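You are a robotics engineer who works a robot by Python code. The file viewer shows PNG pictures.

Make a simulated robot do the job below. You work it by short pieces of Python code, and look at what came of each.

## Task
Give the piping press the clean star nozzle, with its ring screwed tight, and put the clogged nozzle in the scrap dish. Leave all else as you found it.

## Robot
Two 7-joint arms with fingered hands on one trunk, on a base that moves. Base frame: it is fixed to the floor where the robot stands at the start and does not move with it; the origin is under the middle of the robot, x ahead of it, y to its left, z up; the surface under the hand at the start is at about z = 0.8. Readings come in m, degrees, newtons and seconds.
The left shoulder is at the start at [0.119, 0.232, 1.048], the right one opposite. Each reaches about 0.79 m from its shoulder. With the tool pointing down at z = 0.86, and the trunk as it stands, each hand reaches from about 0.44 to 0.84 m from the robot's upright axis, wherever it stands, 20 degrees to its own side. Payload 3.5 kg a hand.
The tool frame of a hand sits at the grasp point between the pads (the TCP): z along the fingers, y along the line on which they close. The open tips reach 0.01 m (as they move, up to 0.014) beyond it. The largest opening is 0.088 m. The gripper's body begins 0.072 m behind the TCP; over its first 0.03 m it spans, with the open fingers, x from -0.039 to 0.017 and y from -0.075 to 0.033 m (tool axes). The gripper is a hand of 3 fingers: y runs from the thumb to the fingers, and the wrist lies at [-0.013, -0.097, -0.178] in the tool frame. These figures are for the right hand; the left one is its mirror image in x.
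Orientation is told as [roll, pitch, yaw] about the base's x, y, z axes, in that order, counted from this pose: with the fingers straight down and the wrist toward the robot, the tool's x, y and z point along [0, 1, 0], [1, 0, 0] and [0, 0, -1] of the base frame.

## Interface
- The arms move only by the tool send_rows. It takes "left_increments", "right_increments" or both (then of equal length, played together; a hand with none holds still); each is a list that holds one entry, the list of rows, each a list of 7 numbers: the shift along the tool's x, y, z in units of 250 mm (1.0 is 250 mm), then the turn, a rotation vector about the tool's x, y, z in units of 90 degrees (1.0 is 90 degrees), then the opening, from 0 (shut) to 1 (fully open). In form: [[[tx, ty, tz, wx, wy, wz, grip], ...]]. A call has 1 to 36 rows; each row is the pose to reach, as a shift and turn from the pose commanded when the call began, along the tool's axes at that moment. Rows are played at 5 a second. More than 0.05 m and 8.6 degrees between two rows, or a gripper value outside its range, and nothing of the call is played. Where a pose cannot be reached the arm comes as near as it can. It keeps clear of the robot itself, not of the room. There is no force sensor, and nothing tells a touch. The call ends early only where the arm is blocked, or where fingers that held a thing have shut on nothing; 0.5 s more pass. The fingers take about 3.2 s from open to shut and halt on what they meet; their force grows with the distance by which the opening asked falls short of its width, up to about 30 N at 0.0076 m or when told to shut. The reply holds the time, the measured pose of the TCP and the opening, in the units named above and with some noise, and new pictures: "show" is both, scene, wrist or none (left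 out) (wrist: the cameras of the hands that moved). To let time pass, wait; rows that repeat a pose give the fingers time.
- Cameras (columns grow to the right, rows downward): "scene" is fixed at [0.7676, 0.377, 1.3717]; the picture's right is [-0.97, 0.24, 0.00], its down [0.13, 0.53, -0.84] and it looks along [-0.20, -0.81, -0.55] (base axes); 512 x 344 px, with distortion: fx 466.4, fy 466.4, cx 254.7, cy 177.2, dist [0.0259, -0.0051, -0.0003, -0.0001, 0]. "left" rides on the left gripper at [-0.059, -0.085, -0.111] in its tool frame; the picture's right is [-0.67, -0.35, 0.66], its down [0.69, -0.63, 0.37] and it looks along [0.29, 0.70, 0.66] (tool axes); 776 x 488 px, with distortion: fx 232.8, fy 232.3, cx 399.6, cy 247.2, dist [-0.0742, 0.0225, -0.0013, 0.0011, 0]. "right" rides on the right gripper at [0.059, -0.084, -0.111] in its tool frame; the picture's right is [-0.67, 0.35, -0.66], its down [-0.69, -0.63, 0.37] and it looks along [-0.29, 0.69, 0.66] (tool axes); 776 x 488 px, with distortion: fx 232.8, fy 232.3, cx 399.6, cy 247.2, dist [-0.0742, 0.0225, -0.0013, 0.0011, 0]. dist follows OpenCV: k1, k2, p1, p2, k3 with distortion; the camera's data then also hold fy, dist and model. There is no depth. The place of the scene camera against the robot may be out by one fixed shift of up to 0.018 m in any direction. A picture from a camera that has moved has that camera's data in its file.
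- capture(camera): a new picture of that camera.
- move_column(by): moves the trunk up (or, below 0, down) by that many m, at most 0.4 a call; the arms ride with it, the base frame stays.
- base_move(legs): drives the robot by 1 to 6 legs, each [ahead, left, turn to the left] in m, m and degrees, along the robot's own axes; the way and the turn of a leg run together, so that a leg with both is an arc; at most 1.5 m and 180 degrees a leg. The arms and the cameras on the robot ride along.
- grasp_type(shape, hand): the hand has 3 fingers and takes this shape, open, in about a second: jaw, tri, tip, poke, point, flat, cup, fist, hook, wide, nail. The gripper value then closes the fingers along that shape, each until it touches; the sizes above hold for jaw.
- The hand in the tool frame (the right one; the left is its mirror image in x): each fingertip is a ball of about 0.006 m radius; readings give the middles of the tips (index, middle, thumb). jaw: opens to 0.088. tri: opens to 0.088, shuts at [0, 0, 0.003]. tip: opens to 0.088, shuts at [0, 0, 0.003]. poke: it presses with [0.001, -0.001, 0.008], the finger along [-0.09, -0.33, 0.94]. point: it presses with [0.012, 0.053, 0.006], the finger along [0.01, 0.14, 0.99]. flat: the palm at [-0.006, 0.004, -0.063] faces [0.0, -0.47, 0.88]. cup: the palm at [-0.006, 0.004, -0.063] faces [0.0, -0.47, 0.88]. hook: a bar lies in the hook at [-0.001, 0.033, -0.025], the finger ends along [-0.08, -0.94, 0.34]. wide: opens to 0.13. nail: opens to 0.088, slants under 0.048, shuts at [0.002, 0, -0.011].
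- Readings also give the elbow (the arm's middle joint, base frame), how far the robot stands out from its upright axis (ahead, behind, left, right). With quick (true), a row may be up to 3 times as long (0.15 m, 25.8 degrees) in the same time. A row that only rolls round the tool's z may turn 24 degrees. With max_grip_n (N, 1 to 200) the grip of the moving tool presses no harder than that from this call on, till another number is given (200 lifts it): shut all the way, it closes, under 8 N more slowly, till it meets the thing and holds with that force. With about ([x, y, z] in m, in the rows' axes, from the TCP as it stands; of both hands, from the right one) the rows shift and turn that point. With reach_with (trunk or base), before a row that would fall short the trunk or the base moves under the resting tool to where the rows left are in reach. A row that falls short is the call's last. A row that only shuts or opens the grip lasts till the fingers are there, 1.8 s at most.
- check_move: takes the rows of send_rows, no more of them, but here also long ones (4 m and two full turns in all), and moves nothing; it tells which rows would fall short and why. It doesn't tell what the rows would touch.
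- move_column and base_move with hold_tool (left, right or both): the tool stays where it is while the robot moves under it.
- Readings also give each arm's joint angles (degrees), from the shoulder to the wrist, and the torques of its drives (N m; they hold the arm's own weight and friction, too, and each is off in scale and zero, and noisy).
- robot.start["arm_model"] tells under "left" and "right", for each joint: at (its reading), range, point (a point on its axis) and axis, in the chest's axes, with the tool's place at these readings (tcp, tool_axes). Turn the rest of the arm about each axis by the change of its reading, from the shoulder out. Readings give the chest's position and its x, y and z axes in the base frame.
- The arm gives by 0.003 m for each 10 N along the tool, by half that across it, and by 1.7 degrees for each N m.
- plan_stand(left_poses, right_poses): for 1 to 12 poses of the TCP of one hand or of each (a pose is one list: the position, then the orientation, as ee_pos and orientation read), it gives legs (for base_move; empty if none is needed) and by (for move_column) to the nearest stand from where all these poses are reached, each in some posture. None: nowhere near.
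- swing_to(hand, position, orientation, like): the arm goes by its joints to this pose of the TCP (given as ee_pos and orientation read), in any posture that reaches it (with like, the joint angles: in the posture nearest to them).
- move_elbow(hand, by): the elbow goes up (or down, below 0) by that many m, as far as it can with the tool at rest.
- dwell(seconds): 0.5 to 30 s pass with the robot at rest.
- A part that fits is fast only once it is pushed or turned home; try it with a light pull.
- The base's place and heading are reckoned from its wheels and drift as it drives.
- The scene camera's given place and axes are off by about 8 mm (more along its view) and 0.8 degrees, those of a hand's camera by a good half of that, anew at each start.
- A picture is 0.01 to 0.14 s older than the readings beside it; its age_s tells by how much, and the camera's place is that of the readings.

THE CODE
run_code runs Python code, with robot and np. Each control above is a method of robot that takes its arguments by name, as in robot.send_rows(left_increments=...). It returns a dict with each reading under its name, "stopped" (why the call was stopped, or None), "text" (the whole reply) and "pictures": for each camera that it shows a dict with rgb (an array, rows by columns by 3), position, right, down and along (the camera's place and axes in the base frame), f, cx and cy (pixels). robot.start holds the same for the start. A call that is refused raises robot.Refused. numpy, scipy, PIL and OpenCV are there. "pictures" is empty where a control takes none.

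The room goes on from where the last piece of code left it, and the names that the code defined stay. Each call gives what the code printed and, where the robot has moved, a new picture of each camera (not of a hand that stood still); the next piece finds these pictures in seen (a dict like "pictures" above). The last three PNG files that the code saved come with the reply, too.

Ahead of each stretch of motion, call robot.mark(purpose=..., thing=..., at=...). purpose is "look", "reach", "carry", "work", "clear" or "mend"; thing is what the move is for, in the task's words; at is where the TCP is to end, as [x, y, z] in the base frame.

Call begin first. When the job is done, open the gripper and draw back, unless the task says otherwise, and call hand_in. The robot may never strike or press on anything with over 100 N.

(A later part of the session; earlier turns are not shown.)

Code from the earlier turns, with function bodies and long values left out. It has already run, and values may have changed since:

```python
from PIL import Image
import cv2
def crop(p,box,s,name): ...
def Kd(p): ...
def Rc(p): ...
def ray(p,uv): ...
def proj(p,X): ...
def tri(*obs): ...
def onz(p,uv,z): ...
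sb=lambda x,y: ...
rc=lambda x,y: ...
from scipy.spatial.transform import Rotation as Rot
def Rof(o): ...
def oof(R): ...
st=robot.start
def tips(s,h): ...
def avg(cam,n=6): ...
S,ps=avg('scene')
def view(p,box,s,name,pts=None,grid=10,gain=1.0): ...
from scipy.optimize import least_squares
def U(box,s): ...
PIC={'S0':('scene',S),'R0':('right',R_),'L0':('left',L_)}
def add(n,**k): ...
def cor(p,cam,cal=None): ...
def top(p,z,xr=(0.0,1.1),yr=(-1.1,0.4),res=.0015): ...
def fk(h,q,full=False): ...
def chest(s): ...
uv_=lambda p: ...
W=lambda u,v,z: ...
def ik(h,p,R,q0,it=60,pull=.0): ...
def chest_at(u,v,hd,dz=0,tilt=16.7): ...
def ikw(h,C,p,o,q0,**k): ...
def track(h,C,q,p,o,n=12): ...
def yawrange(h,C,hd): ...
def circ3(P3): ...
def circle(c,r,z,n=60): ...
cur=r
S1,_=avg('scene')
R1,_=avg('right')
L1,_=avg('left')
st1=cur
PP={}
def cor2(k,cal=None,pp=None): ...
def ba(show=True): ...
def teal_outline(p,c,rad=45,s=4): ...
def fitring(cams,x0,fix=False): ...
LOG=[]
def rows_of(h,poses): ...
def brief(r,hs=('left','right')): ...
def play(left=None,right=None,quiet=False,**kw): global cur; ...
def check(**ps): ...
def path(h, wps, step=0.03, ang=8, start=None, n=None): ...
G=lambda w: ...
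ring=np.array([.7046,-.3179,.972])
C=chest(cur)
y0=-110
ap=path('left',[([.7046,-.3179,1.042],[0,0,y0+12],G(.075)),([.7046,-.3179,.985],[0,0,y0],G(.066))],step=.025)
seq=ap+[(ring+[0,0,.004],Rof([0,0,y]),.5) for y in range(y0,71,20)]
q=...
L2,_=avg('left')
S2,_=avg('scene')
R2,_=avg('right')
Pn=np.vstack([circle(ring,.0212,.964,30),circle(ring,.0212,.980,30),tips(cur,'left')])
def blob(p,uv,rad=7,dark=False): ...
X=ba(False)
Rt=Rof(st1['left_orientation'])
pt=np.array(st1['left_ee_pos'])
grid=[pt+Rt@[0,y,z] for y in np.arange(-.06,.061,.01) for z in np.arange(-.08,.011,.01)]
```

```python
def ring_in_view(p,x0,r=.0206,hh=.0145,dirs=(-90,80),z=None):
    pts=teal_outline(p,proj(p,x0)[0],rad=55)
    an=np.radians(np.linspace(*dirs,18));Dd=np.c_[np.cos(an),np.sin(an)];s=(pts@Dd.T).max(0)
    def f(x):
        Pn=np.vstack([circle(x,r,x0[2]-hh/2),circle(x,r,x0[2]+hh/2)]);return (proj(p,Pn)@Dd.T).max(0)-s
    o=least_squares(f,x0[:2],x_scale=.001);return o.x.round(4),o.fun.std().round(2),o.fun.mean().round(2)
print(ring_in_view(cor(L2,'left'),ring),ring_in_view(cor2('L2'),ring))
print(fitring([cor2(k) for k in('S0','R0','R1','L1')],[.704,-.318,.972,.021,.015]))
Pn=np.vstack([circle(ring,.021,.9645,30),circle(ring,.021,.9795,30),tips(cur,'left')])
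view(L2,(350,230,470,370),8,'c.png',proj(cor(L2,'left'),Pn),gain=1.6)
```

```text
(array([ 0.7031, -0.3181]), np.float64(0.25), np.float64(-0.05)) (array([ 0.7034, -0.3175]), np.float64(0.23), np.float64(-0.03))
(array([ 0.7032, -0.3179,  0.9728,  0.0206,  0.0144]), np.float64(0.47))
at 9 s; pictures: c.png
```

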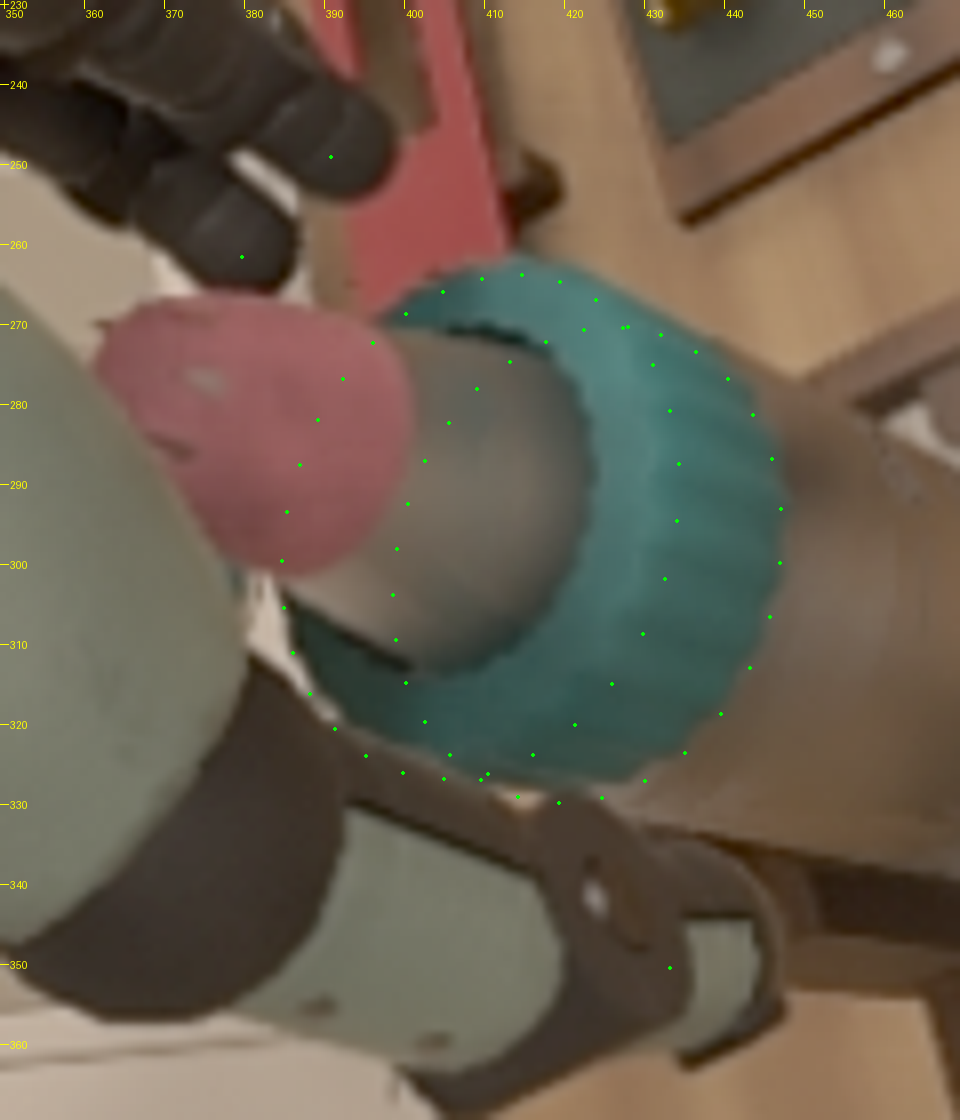

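```python
ring=np.array([.7034,-.3180,.9725])
off=np.array([.0008,0,.003])   # ring centre in the left tool frame
def rp(y,dz=0,g=0): 
    R=Rof([0,0,y]);return (ring+[0,0,dz]-R@off,R,g)
r=play(left=[rp(-110,.003,G(.058)),rp(-110,0,G(.05)),rp(-110,0,0),rp(-110,0,0)])
def look(n=4,rbox=(130,0,270,170)):
    global Lk,Sk,Rk
    Lk,_=avg('left',n);Sk,_=avg('scene',n);Rk,_=avg('right',n)
    Pn=np.vstack([circle(ring,.021,.965,24),circle(ring,.021,.980,24)])
    view(Sk,(130,90,250,230),6,'a.png',proj(cor(Sk,'scene'),Pn),gain=1.6);view(Rk,rbox,5,'b.png',gain=1.6);view(Lk,(320,220,520,390),5,'c.png',proj(cor(Lk,'left'),np.vstack([Pn,tips(cur,'left')])),gain=1.6)
    HIST.append((cur,Sk,Rk,Lk))
HIST=[]
look()
```

```text
t 10.7 stopped None
left [0.7016, -0.3171, 0.9759] [0.0, 0.0, -110.1] w 0.0306 cmd [ 0.7026 -0.3177  0.9755] [   0.    0. -110.] 
  tips [[-0.0031, 0.0218, 0.0036], [0.0106, 0.0254, 0.0031], [0.0009, -0.0221, 0.0018]] 
  q [84.7, 27.3, -58.4, 55.8, 132.4, -88.2, -32.3] tau [11.99, 4.49, 3.21, 1.14, 0.48, 0.33, -0.04] elbow [0.5569, -0.0093, 1.1373]
chest [0.1526, -0.1946, 1.1654] base [0.1463, -0.1906, -12.3]
at 11 s; pictures: scene, left, a.png, b.png, c.png
```

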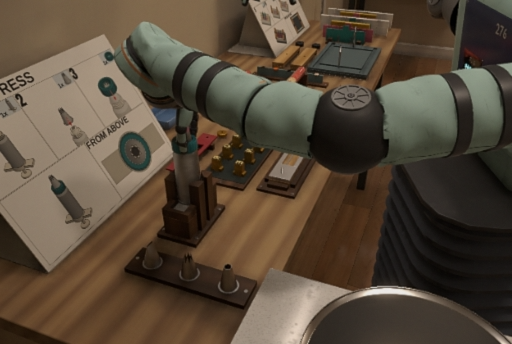

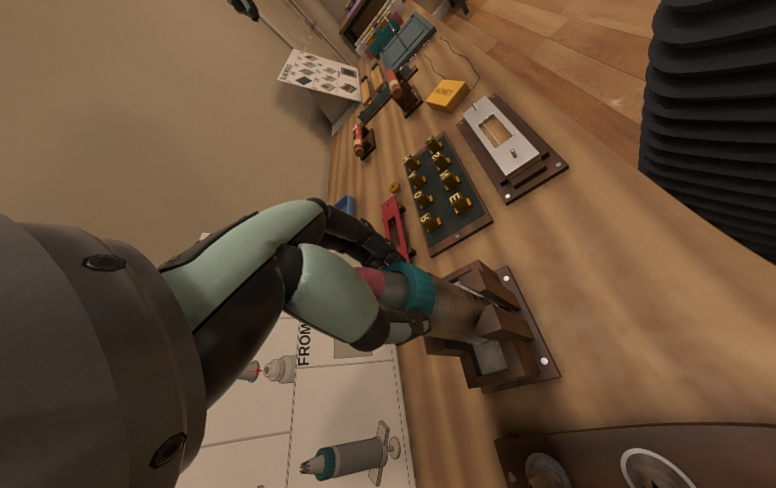

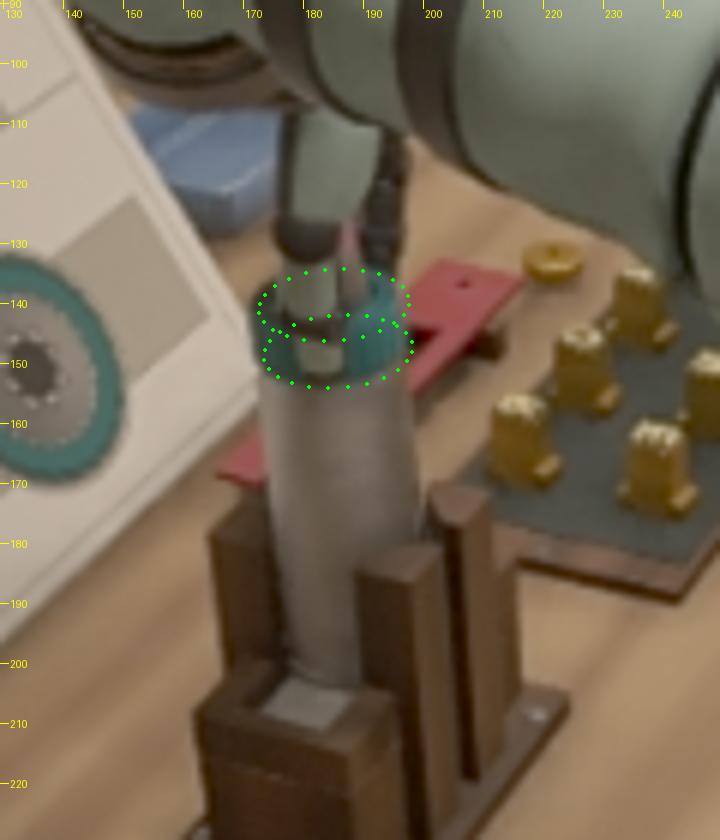

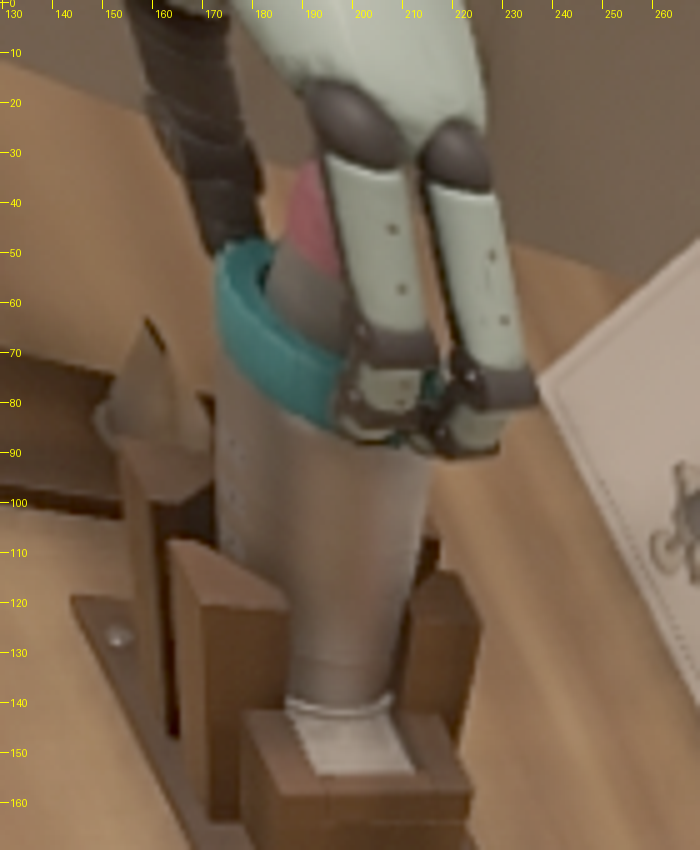

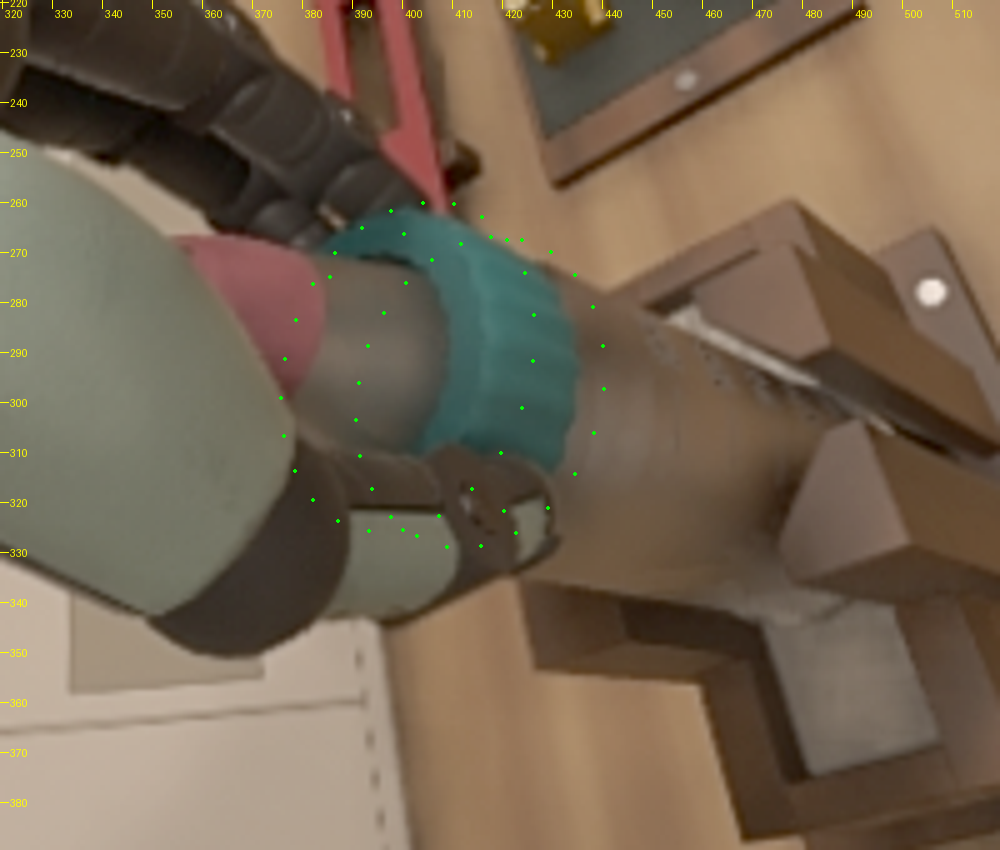

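```python
def intool(s,h,Xw): return (Rof(s[h+'_orientation']).T@(np.array(Xw)-s[h+'_ee_pos'])).round(4)
for dz in(0,.001):
    o=ring_in_view(cor(Lk,'left'),ring+[0,0,dz],dirs=(-115,10));print(o,intool(cur,'left',[*o[0],ring[2]+dz]))
for k in('ss1','ss2','ts1','hs1','hs2'):
    u0=proj(cor(Lk,'left'),X[k])[0];print(k,(blob(Lk,u0,6)-u0).round(1))
def pair(ps,box,s,name,gain=1.6):
    ims=[]
    for p in ps: view(p,box,s,'tmp.jpg',gain=gain);ims.append(np.array(Image.open('tmp.jpg')))
    Image.fromarray(np.hstack(ims)).save(name)
pair([R2,Rk],(150,30,240,170),7,'a.png');pair([S2,Sk],(155,120,220,225),9,'b.png')
```

```text
(array([ 0.7053, -0.3214]), np.float64(0.47), np.float64(-0.09)) [0.005  0.0028 0.0034]
(array([ 0.7053, -0.3205]), np.float64(0.42), np.float64(-0.08)) [0.0046 0.0019 0.0024]
ss1 [-1.9  0.7]
ss2 [-1.5  0.2]
ts1 [-0.8  0.7]
hs1 [-1.3  0.9]
hs2 [-1.   0.7]
at 11 s; pictures: a.png, b.png
```

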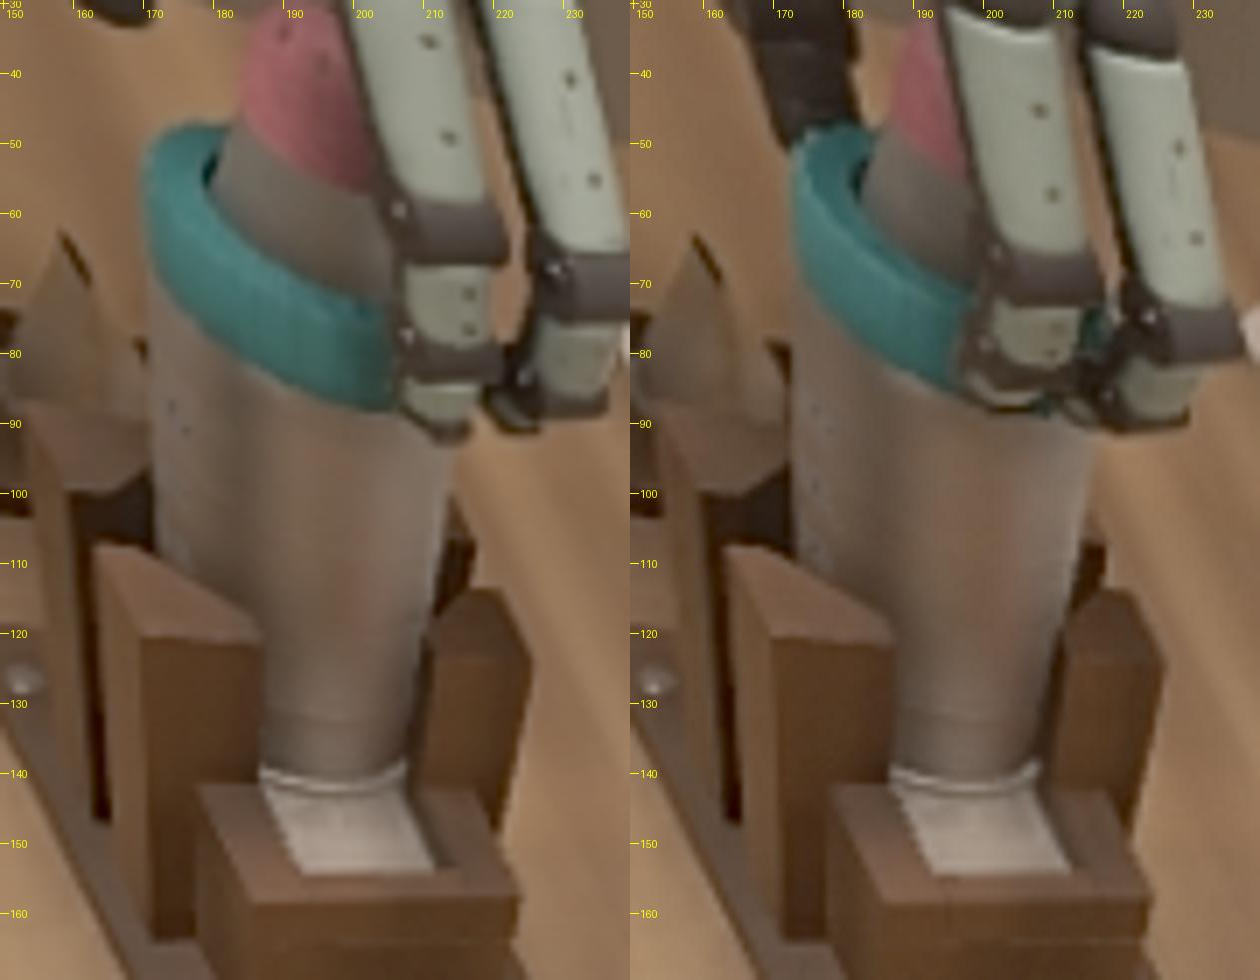

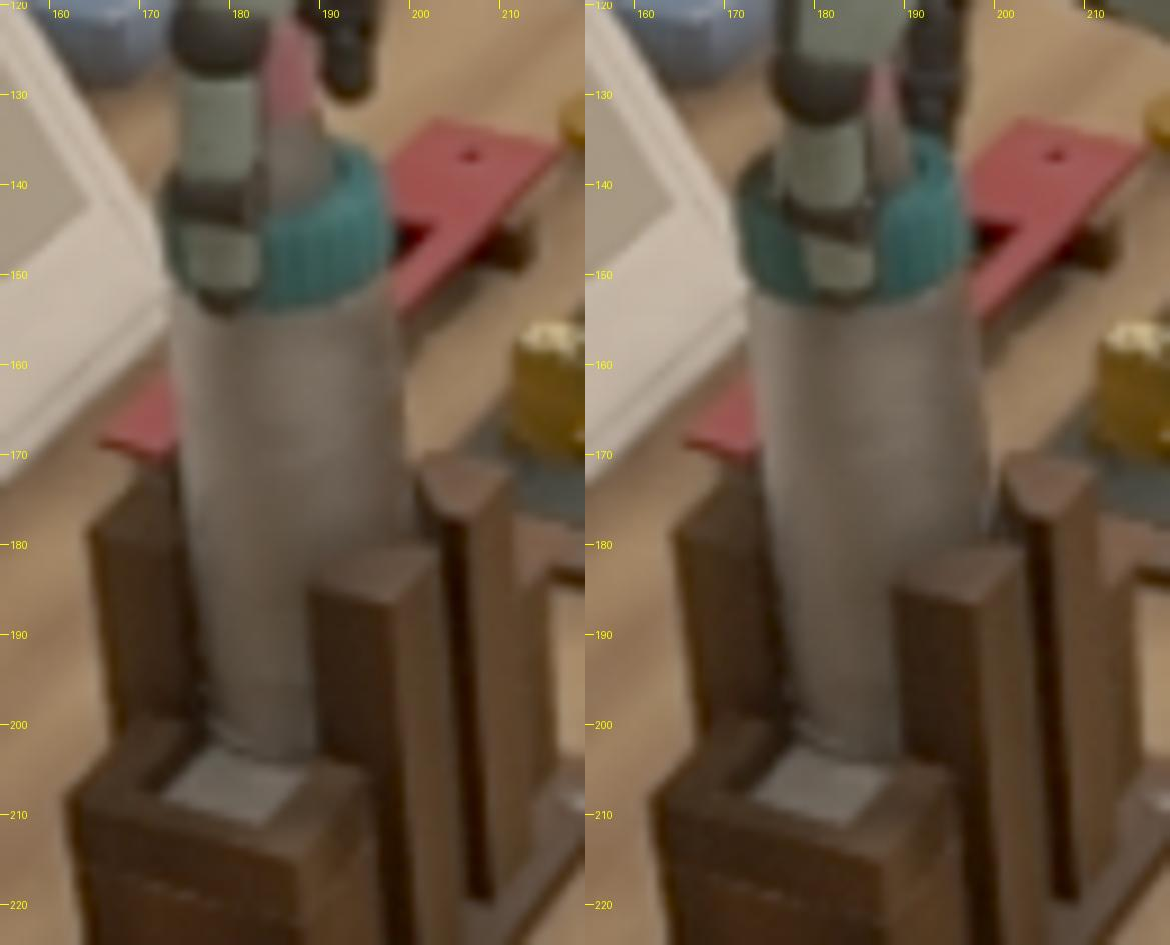

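```python
off=np.array([.0035,.001,.003])
robot.mark(purpose='work',thing='ring of the piping press',at=list(rp(50,.0012)[0]))
ys=[-107,-102]+list(range(-94,51,8))
r=play(left=[rp(y,.0012*(y+110)/160) for y in ys])
look()
o=ring_in_view(cor(Lk,'left'),ring+[0,0,.0012],dirs=(-115,10));print(o,intool(cur,'left',[*o[0],ring[2]+.0012]))
```

```text
t 15.3 stopped None
left [0.7071, -0.3224, 0.9771] [-0.6, -0.2, 50.2] w 0.028 cmd [ 0.7054 -0.321   0.9767] [ 0.  0. 50.] 
  tips [[-0.0052, 0.0196, 0.0027], [0.0106, 0.0254, 0.0031], [-0.0022, -0.0193, 0.002]] 
  q [109.2, 10.9, -98.3, 54.3, 122.7, -117.4, 165.4] tau [9.09, 7.23, 0.65, -0.69, 0.75, -0.76, -0.43] elbow [0.5198, -0.1281, 1.2246]
chest [0.153, -0.1976, 1.1662] base [0.1462, -0.1906, -12.3]
(array([ 0.6985, -0.3131]), np.float64(0.47), np.float64(-0.09)) [0.0126 0.0016 0.0033]
at 15 s; pictures: scene, left, a.png, b.png, c.png
```

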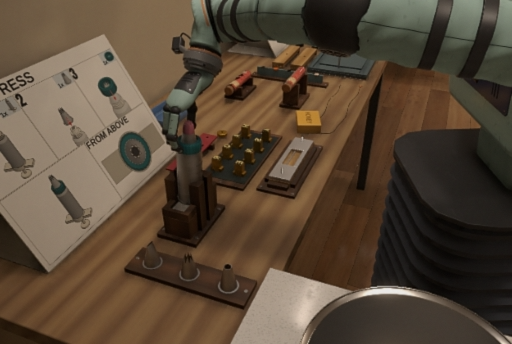

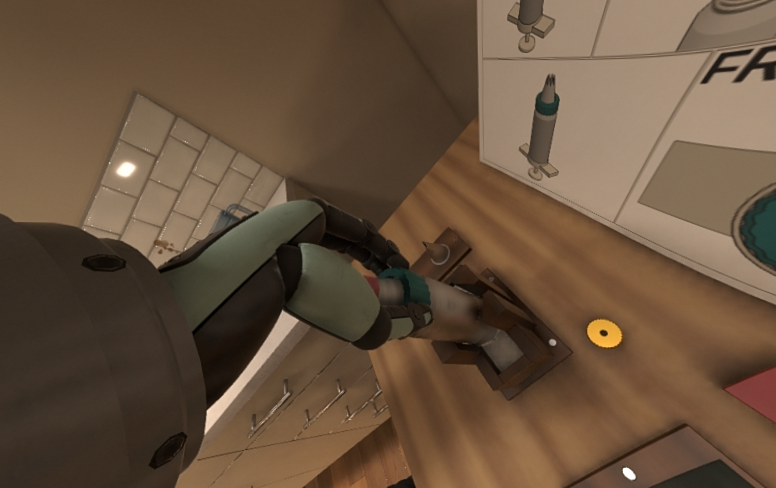

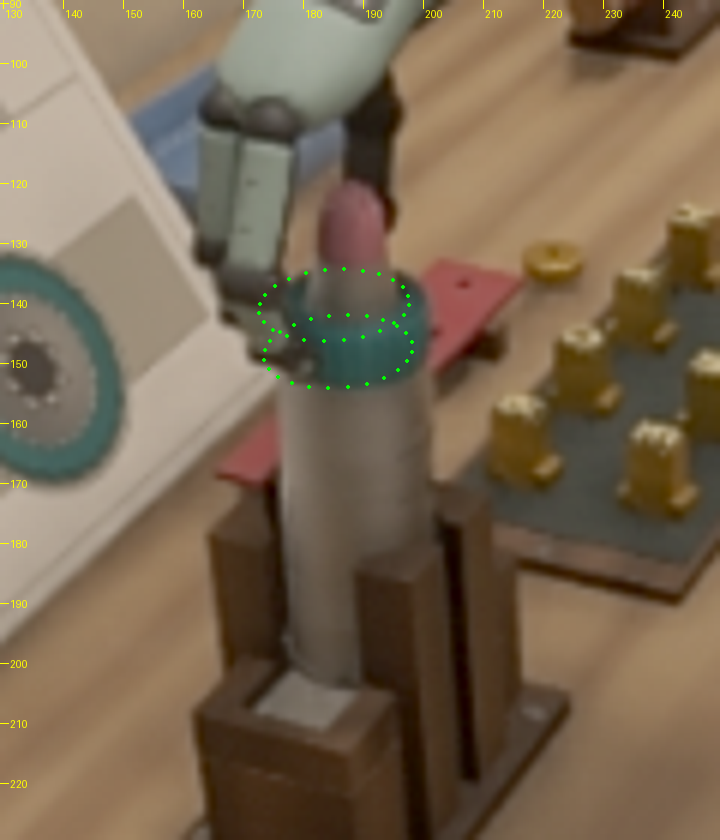

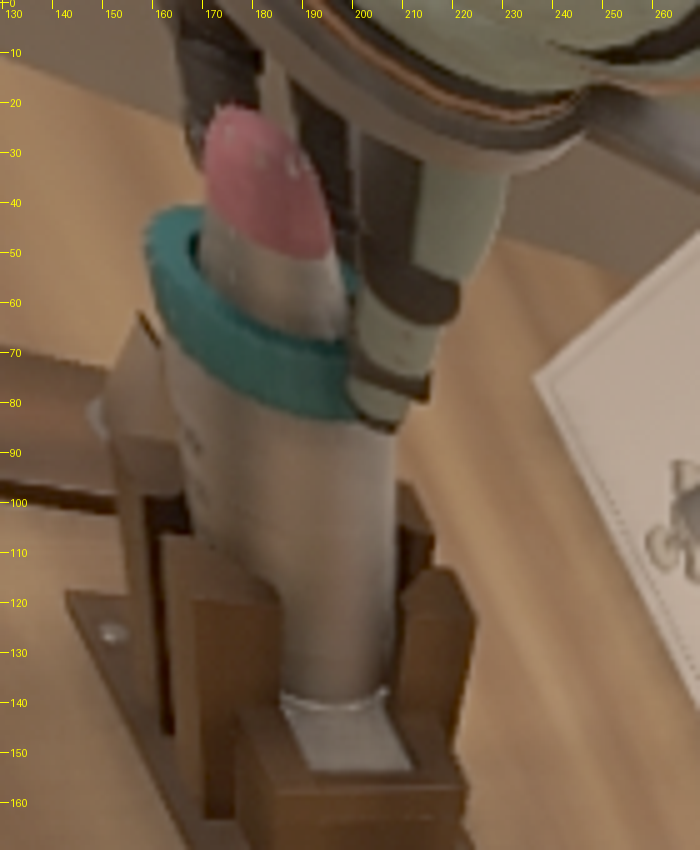

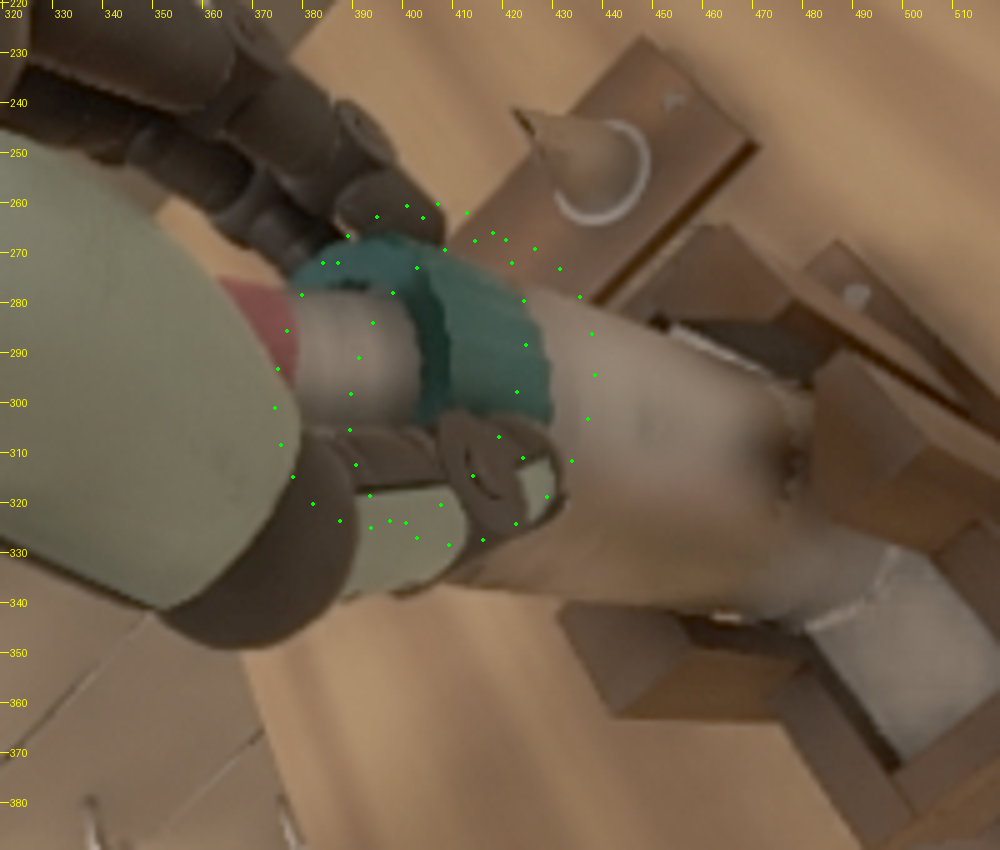

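```python
def rect(p,target,half=.04,n=560,up=(0,0,1),ss=1):
    # virtual upright view aimed at target
    o=np.array(p['position']);z=np.array(target)-o;z/=np.linalg.norm(z);x=np.cross(z,up);x/=np.linalg.norm(x);y=np.cross(z,x)
    t=np.linspace(-half,half,n);Gd=np.array(target)+t[None,:,None]*x+t[:,None,None]*y
    uv=proj(p,Gd.reshape(-1,3)).reshape(n,n,2).astype(np.float32)
    im=cv2.remap(p['rgb'],uv[...,0],uv[...,1],cv2.INTER_CUBIC)
    return ((im/255.)**(1/1.7)*255).astype(np.uint8)
def sheet(rows,name): Image.fromarray(np.vstack([np.hstack(r) for r in rows])).save(name)
Rk,_=avg('right',10);Sk,_=avg('scene',10)
rnow=np.array([.6985,-.3131,.9725])
sheet([[rect(cor(R1,'right'),ring+[0,0,.01]),rect(cor(Rk,'right'),rnow+[0,0,.01])],[rect(cor(S,'scene'),ring+[0,0,.01]),rect(cor(Sk,'scene'),rnow+[0,0,.01])]],'a.png')
sheet([[rect(cor(R1,'right'),ring-[0,0,.11],.07),rect(cor(Rk,'right'),ring-[0,0,.11],.07)],[rect(cor(S,'scene'),ring-[0,0,.11],.07),rect(cor(Sk,'scene'),ring-[0,0,.11],.07)]],'b.png')
```

```text
at 15 s; pictures: a.png, b.png
```

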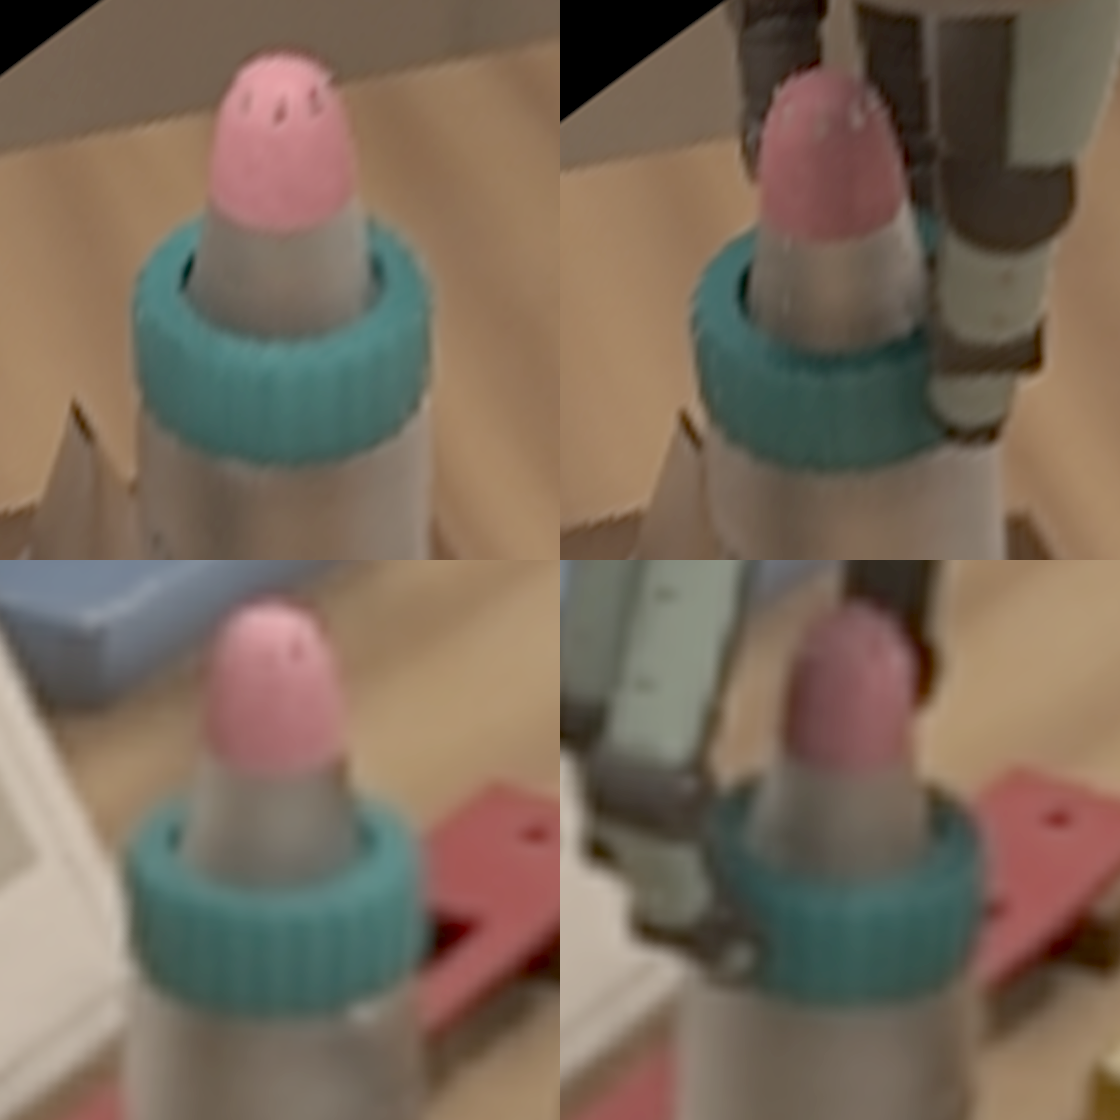

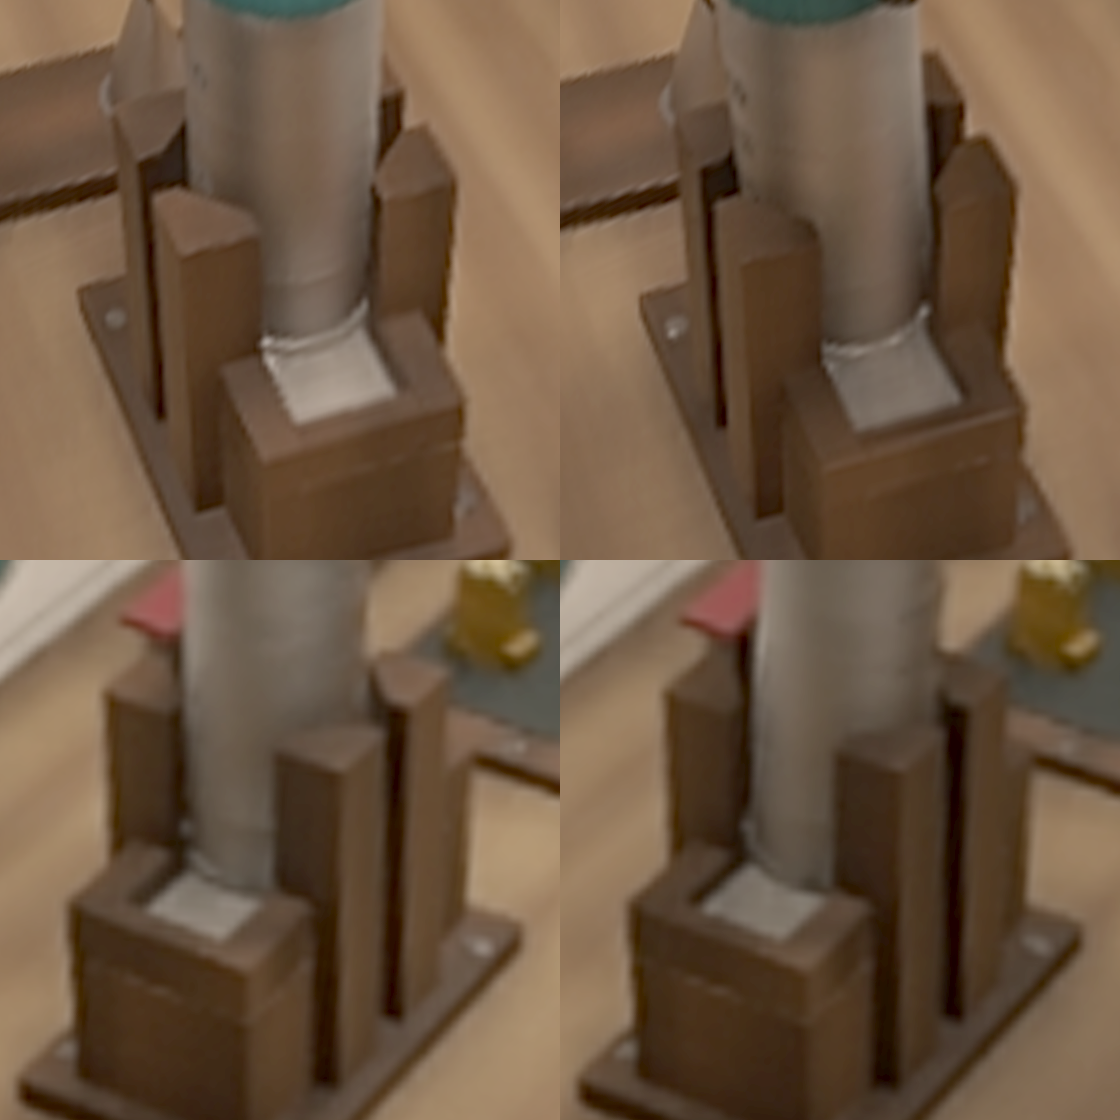

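```python
robot.mark(purpose='work',thing='ring of the piping press',at=[.7043,-.3183,.9765])
off=np.array([.008,.001,.003]);s1=[rp(50,.0006),rp(50,.0006,G(.06))]
off=np.array([-.001,.0005,.003]);s2=[rp(y,.001,G(.06)) for y in range(42,-111,-8)]
r=play(left=s1+s2)
look(8)
o=ring_in_view(cor(Lk,'left'),ring+[0,0,.0012],dirs=(-115,10));print(o,intool(cur,'left',[*o[0],ring[2]+.0012]))
sheet([[rect(cor(R2,'right'),ring+[0,0,.01],n=480),rect(cor(S2,'scene'),ring+[0,0,.01],n=480),rect(cor(L2,'left'),ring+[0,0,.01],n=480)],[rect(cor(Rk,'right'),ring+[0,0,.01],n=480),rect(cor(Sk,'scene'),ring+[0,0,.01],n=480),rect(cor(Lk,'left'),ring+[0,0,.01],n=480)]],'a.png')
```

```text
t 21.1 stopped None
left [0.7025, -0.3171, 0.9769] [0.3, -0.2, -110.3] w 0.0583 cmd [ 0.7045 -0.3179  0.9765] [   0.    0. -110.] 
  tips [[-0.0055, 0.0348, 0.0034], [0.01, 0.0353, 0.0035], [0.0005, -0.0372, 0.0018]] 
  q [85.0, 27.3, -59.2, 55.3, 133.1, -87.5, -33.2] tau [11.84, 5.29, 2.83, 1.59, 0.32, 0.29, -0.09] elbow [0.5578, -0.0092, 1.1413]
chest [0.1528, -0.1957, 1.1667] base [0.1463, -0.1906, -12.3]
(array([ 0.703, -0.319]), np.float64(0.37), np.float64(0.02)) [0.0011 0.0016 0.0032]
at 21 s; pictures: scene, left, b.png, c.png, a.png
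```

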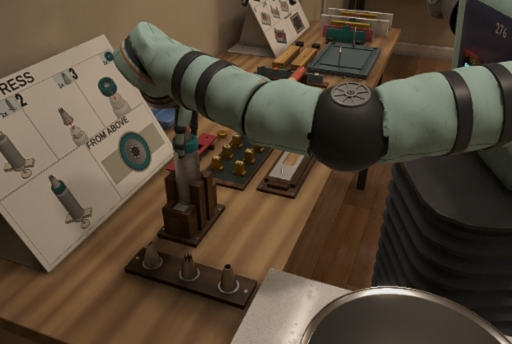

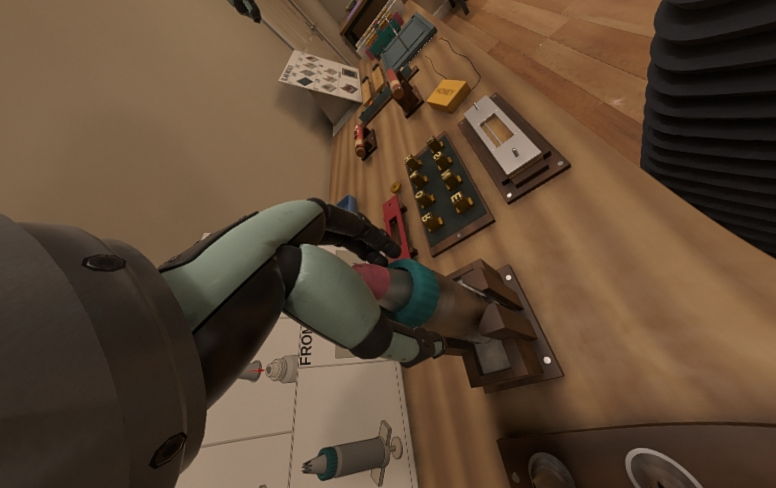

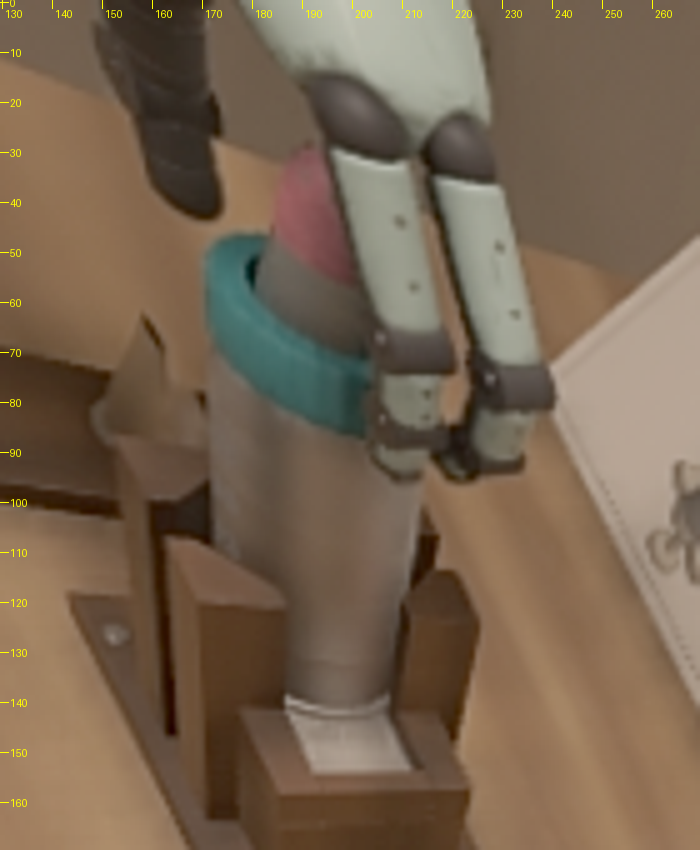

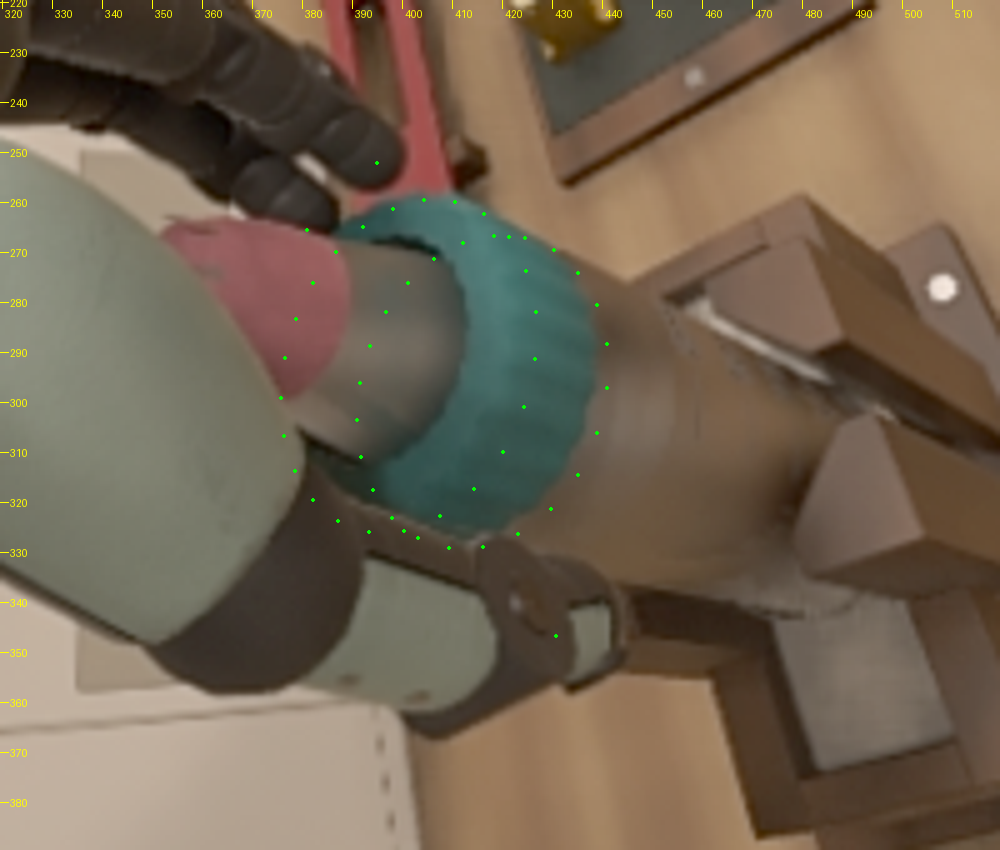

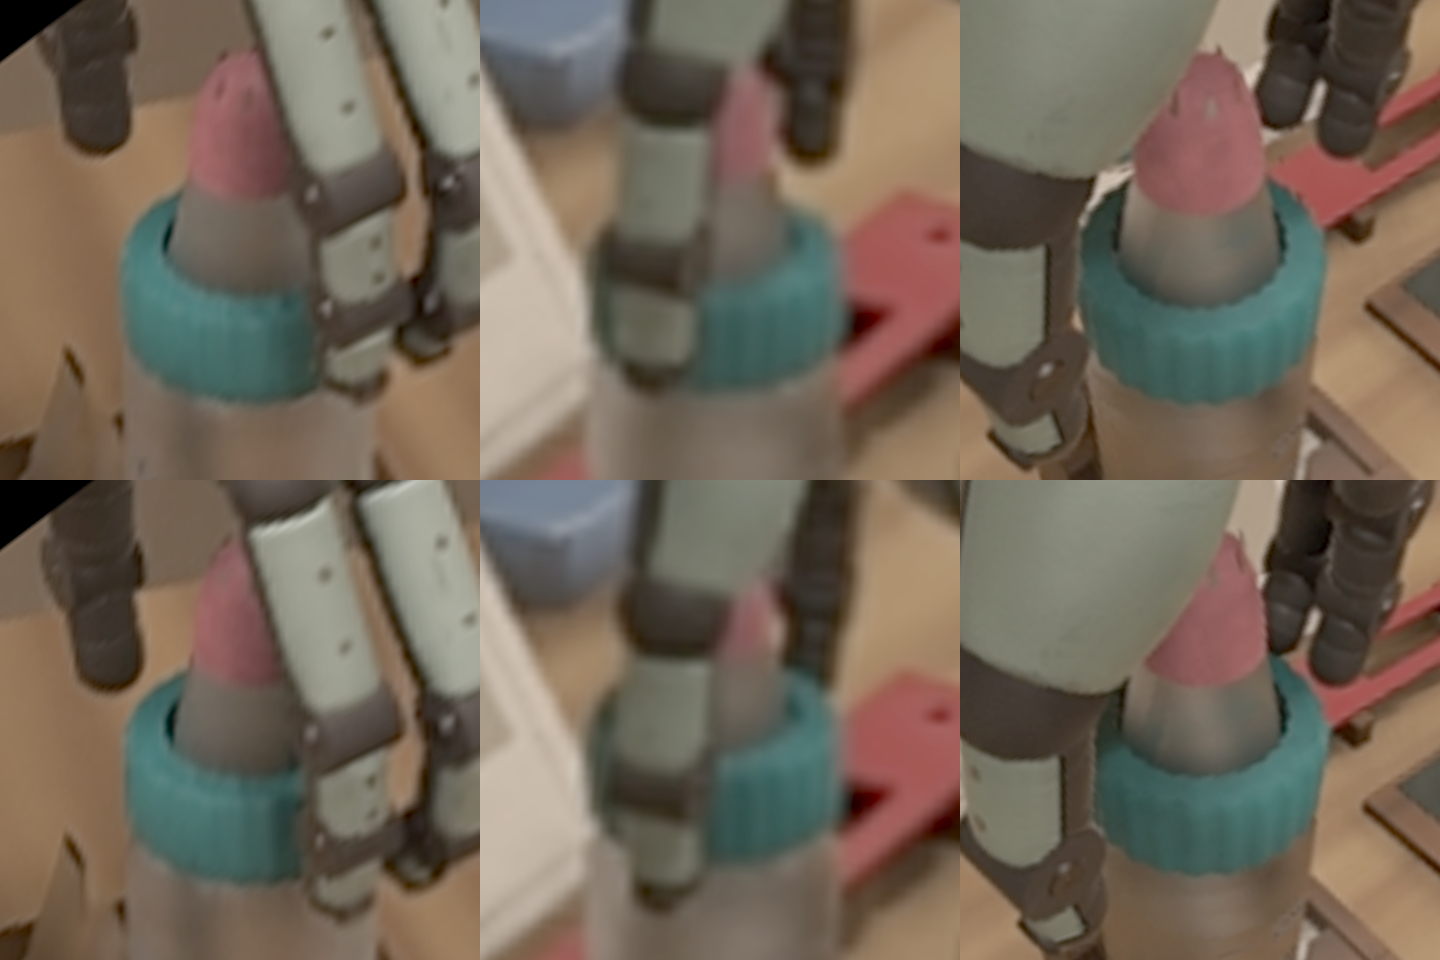

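```python
CT={}
for h in('left','right'):
    p=st['pictures'][h];Rt=Rof(st[h+'_orientation']);CT[h]=(Rt.T@(p['position']-st[h+'_ee_pos']),Rt.T@Rc(p));print(CT[h][0])
def tcp_from(p,h):
    Rt=Rot.from_matrix(Rc(p)@CT[h][1].T).as_matrix();return (p['position']-Rt@CT[h][0]).round(4),oof(Rt).round(2)
for s,_,_,l in[(st1,0,0,L1),(LOG[0],0,0,L2)]+HIST: print(s['left_ee_pos'],s['left_orientation'],tcp_from(l,'left'))
for i in range(3):print(tcp_from(robot.capture(camera='left')['pictures']['left'],'left'))
def profile(p,c,xo=0,wd=.002):
    im=rect(p,c+[0,0,.01],n=800).astype(float);col=im[:,int(400+(xo-wd)*1e4):int(400+(xo+wd)*1e4)].mean(1)
    t=(col[:,0]-col[:,1])/col.sum(1);from scipy.ndimage import gaussian_filter1d as gf
    d=gf(t,6,order=1);f=lambda a,b,s:(a+np.argmax(s*d[a:b]))/10
    return f(270,400,-1),f(430,560,-1),f(590,720,1)
print('scene',profile(cor(S,'scene'),ring,.005),profile(cor(S2,'scene'),ring,.005),profile(cor(Sk,'scene'),ring,.005))
print('left',profile(cor(L2,'left'),ring),profile(cor(HIST[0][3],'left'),np.array([.7053,-.3205,.9725])),profile(cor(Lk,'left'),ring))
print('right',profile(cor(R1,'right'),ring),profile(cor(R2,'right'),ring),profile(cor(Rk,'right'),ring))
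```

```text
[-0.05905034 -0.0859954  -0.11005008]
[ 0.0571     -0.08379134 -0.10955392]
[0.5845, -0.2457, 1.0858] [0.0, 0.1, -12.2] (array([ 0.5843, -0.2451,  1.0852]), array([  0.12,   0.08, -12.09]))
[0.7043, -0.3175, 0.9848] [0.1, 0.0, -110.2] (array([ 0.7022, -0.3169,  0.9874]), array([ 5.000e-02, -7.000e-02, -1.099e+02]))
[0.7016, -0.3171, 0.9759] [0.0, 0.0, -110.1] (array([ 0.701 , -0.3182,  0.9782]), array([   0.14,    0.15, -110.11]))
[0.7071, -0.3224, 0.9771] [-0.6, -0.2, 50.2] (array([ 0.7057, -0.3208,  0.9792]), array([-0.49, -0.18, 50.21]))
[0.7025, -0.3171, 0.9769] [0.3, -0.2, -110.3] (array([ 0.7015, -0.3193,  0.9771]), array([   0.31,   -0.27, -110.19]))
(array([ 0.7015, -0.3193,  0.9771]), array([   0.31,   -0.27, -110.19]))
(array([ 0.7015, -0.3193,  0.9771]), array([   0.31,   -0.27, -110.19]))
(array([ 0.7015, -0.3193,  0.9771]), array([   0.31,   -0.27, -110.19]))
scene (np.float64(30.6), np.float64(45.6), np.float64(64.4)) (np.float64(30.2), np.float64(47.0), np.float64(64.1)) (np.float64(29.8), np.float64(43.9), np.float64(62.7))
left (np.float64(35.9), np.float64(51.0), np.float64(67.0)) (np.float64(34.0), np.float64(50.4), np.float64(66.9)) (np.float64(34.4), np.float64(49.2), np.float64(65.7))
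right (np.float64(33.9), np.float64(48.2), np.float64(66.3)) (np.float64(33.2), np.float64(48.8), np.float64(66.7)) (np.float64(34.1), np.float64(49.0), np.float64(66.9))
at 21 s; pictures: none, as the robot has not moved
```

```python
ring=np.array([.7035,-.3183,.9725])
off=np.array([-.0005,.0005,.003])
r=play(left=[rp(-110,.0015,G(.05)),rp(-110,.0015,0)],max_grip_n=12)
look(4)
def inhand(p,h='left',zt=.003):
    t,o=tcp_from(p,h);R=Rof(o);c0=t+R@[0,0,zt];f=ring_in_view(cor(p,h),c0,dirs=(-115,10));return (R.T@(np.r_[f[0],c0[2]]-t)).round(4),f[1]
CT['left']=(np.array([-.059,-.085,-.111]),CT['left'][1]);CT['right']=(np.array([.059,-.084,-.111]),CT['right'][1])
print([inhand(x[3]) for x in HIST])
```

```text
t 22.9 stopped None
left [0.7028, -0.317, 0.9773] [0.2, -0.2, -110.1] w 0.038 cmd [ 0.7041 -0.318   0.977 ] [   0.    0. -110.] 
  tips [[-0.0055, 0.0251, 0.0028], [0.01, 0.0259, 0.003], [-0.0007, -0.0246, 0.0023]] 
  q [85.1, 27.3, -59.2, 55.2, 133.1, -87.5, -33.1] tau [11.65, 5.93, 3.28, 1.38, 0.27, 0.18, -0.11] elbow [0.5582, -0.0097, 1.1382]
chest [0.1528, -0.1957, 1.1667] base [0.1463, -0.1906, -12.3]
[(array([0.0047, 0.0012, 0.003 ]), np.float64(0.38)), (array([0.0099, 0.001 , 0.0029]), np.float64(0.39)), (array([0.0016, 0.0007, 0.003 ]), np.float64(0.36)), (array([0.0013, 0.0004, 0.003 ]), np.float64(0.46))]
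at 23 s; pictures: scene, left, a.png, b.png, c.png
```

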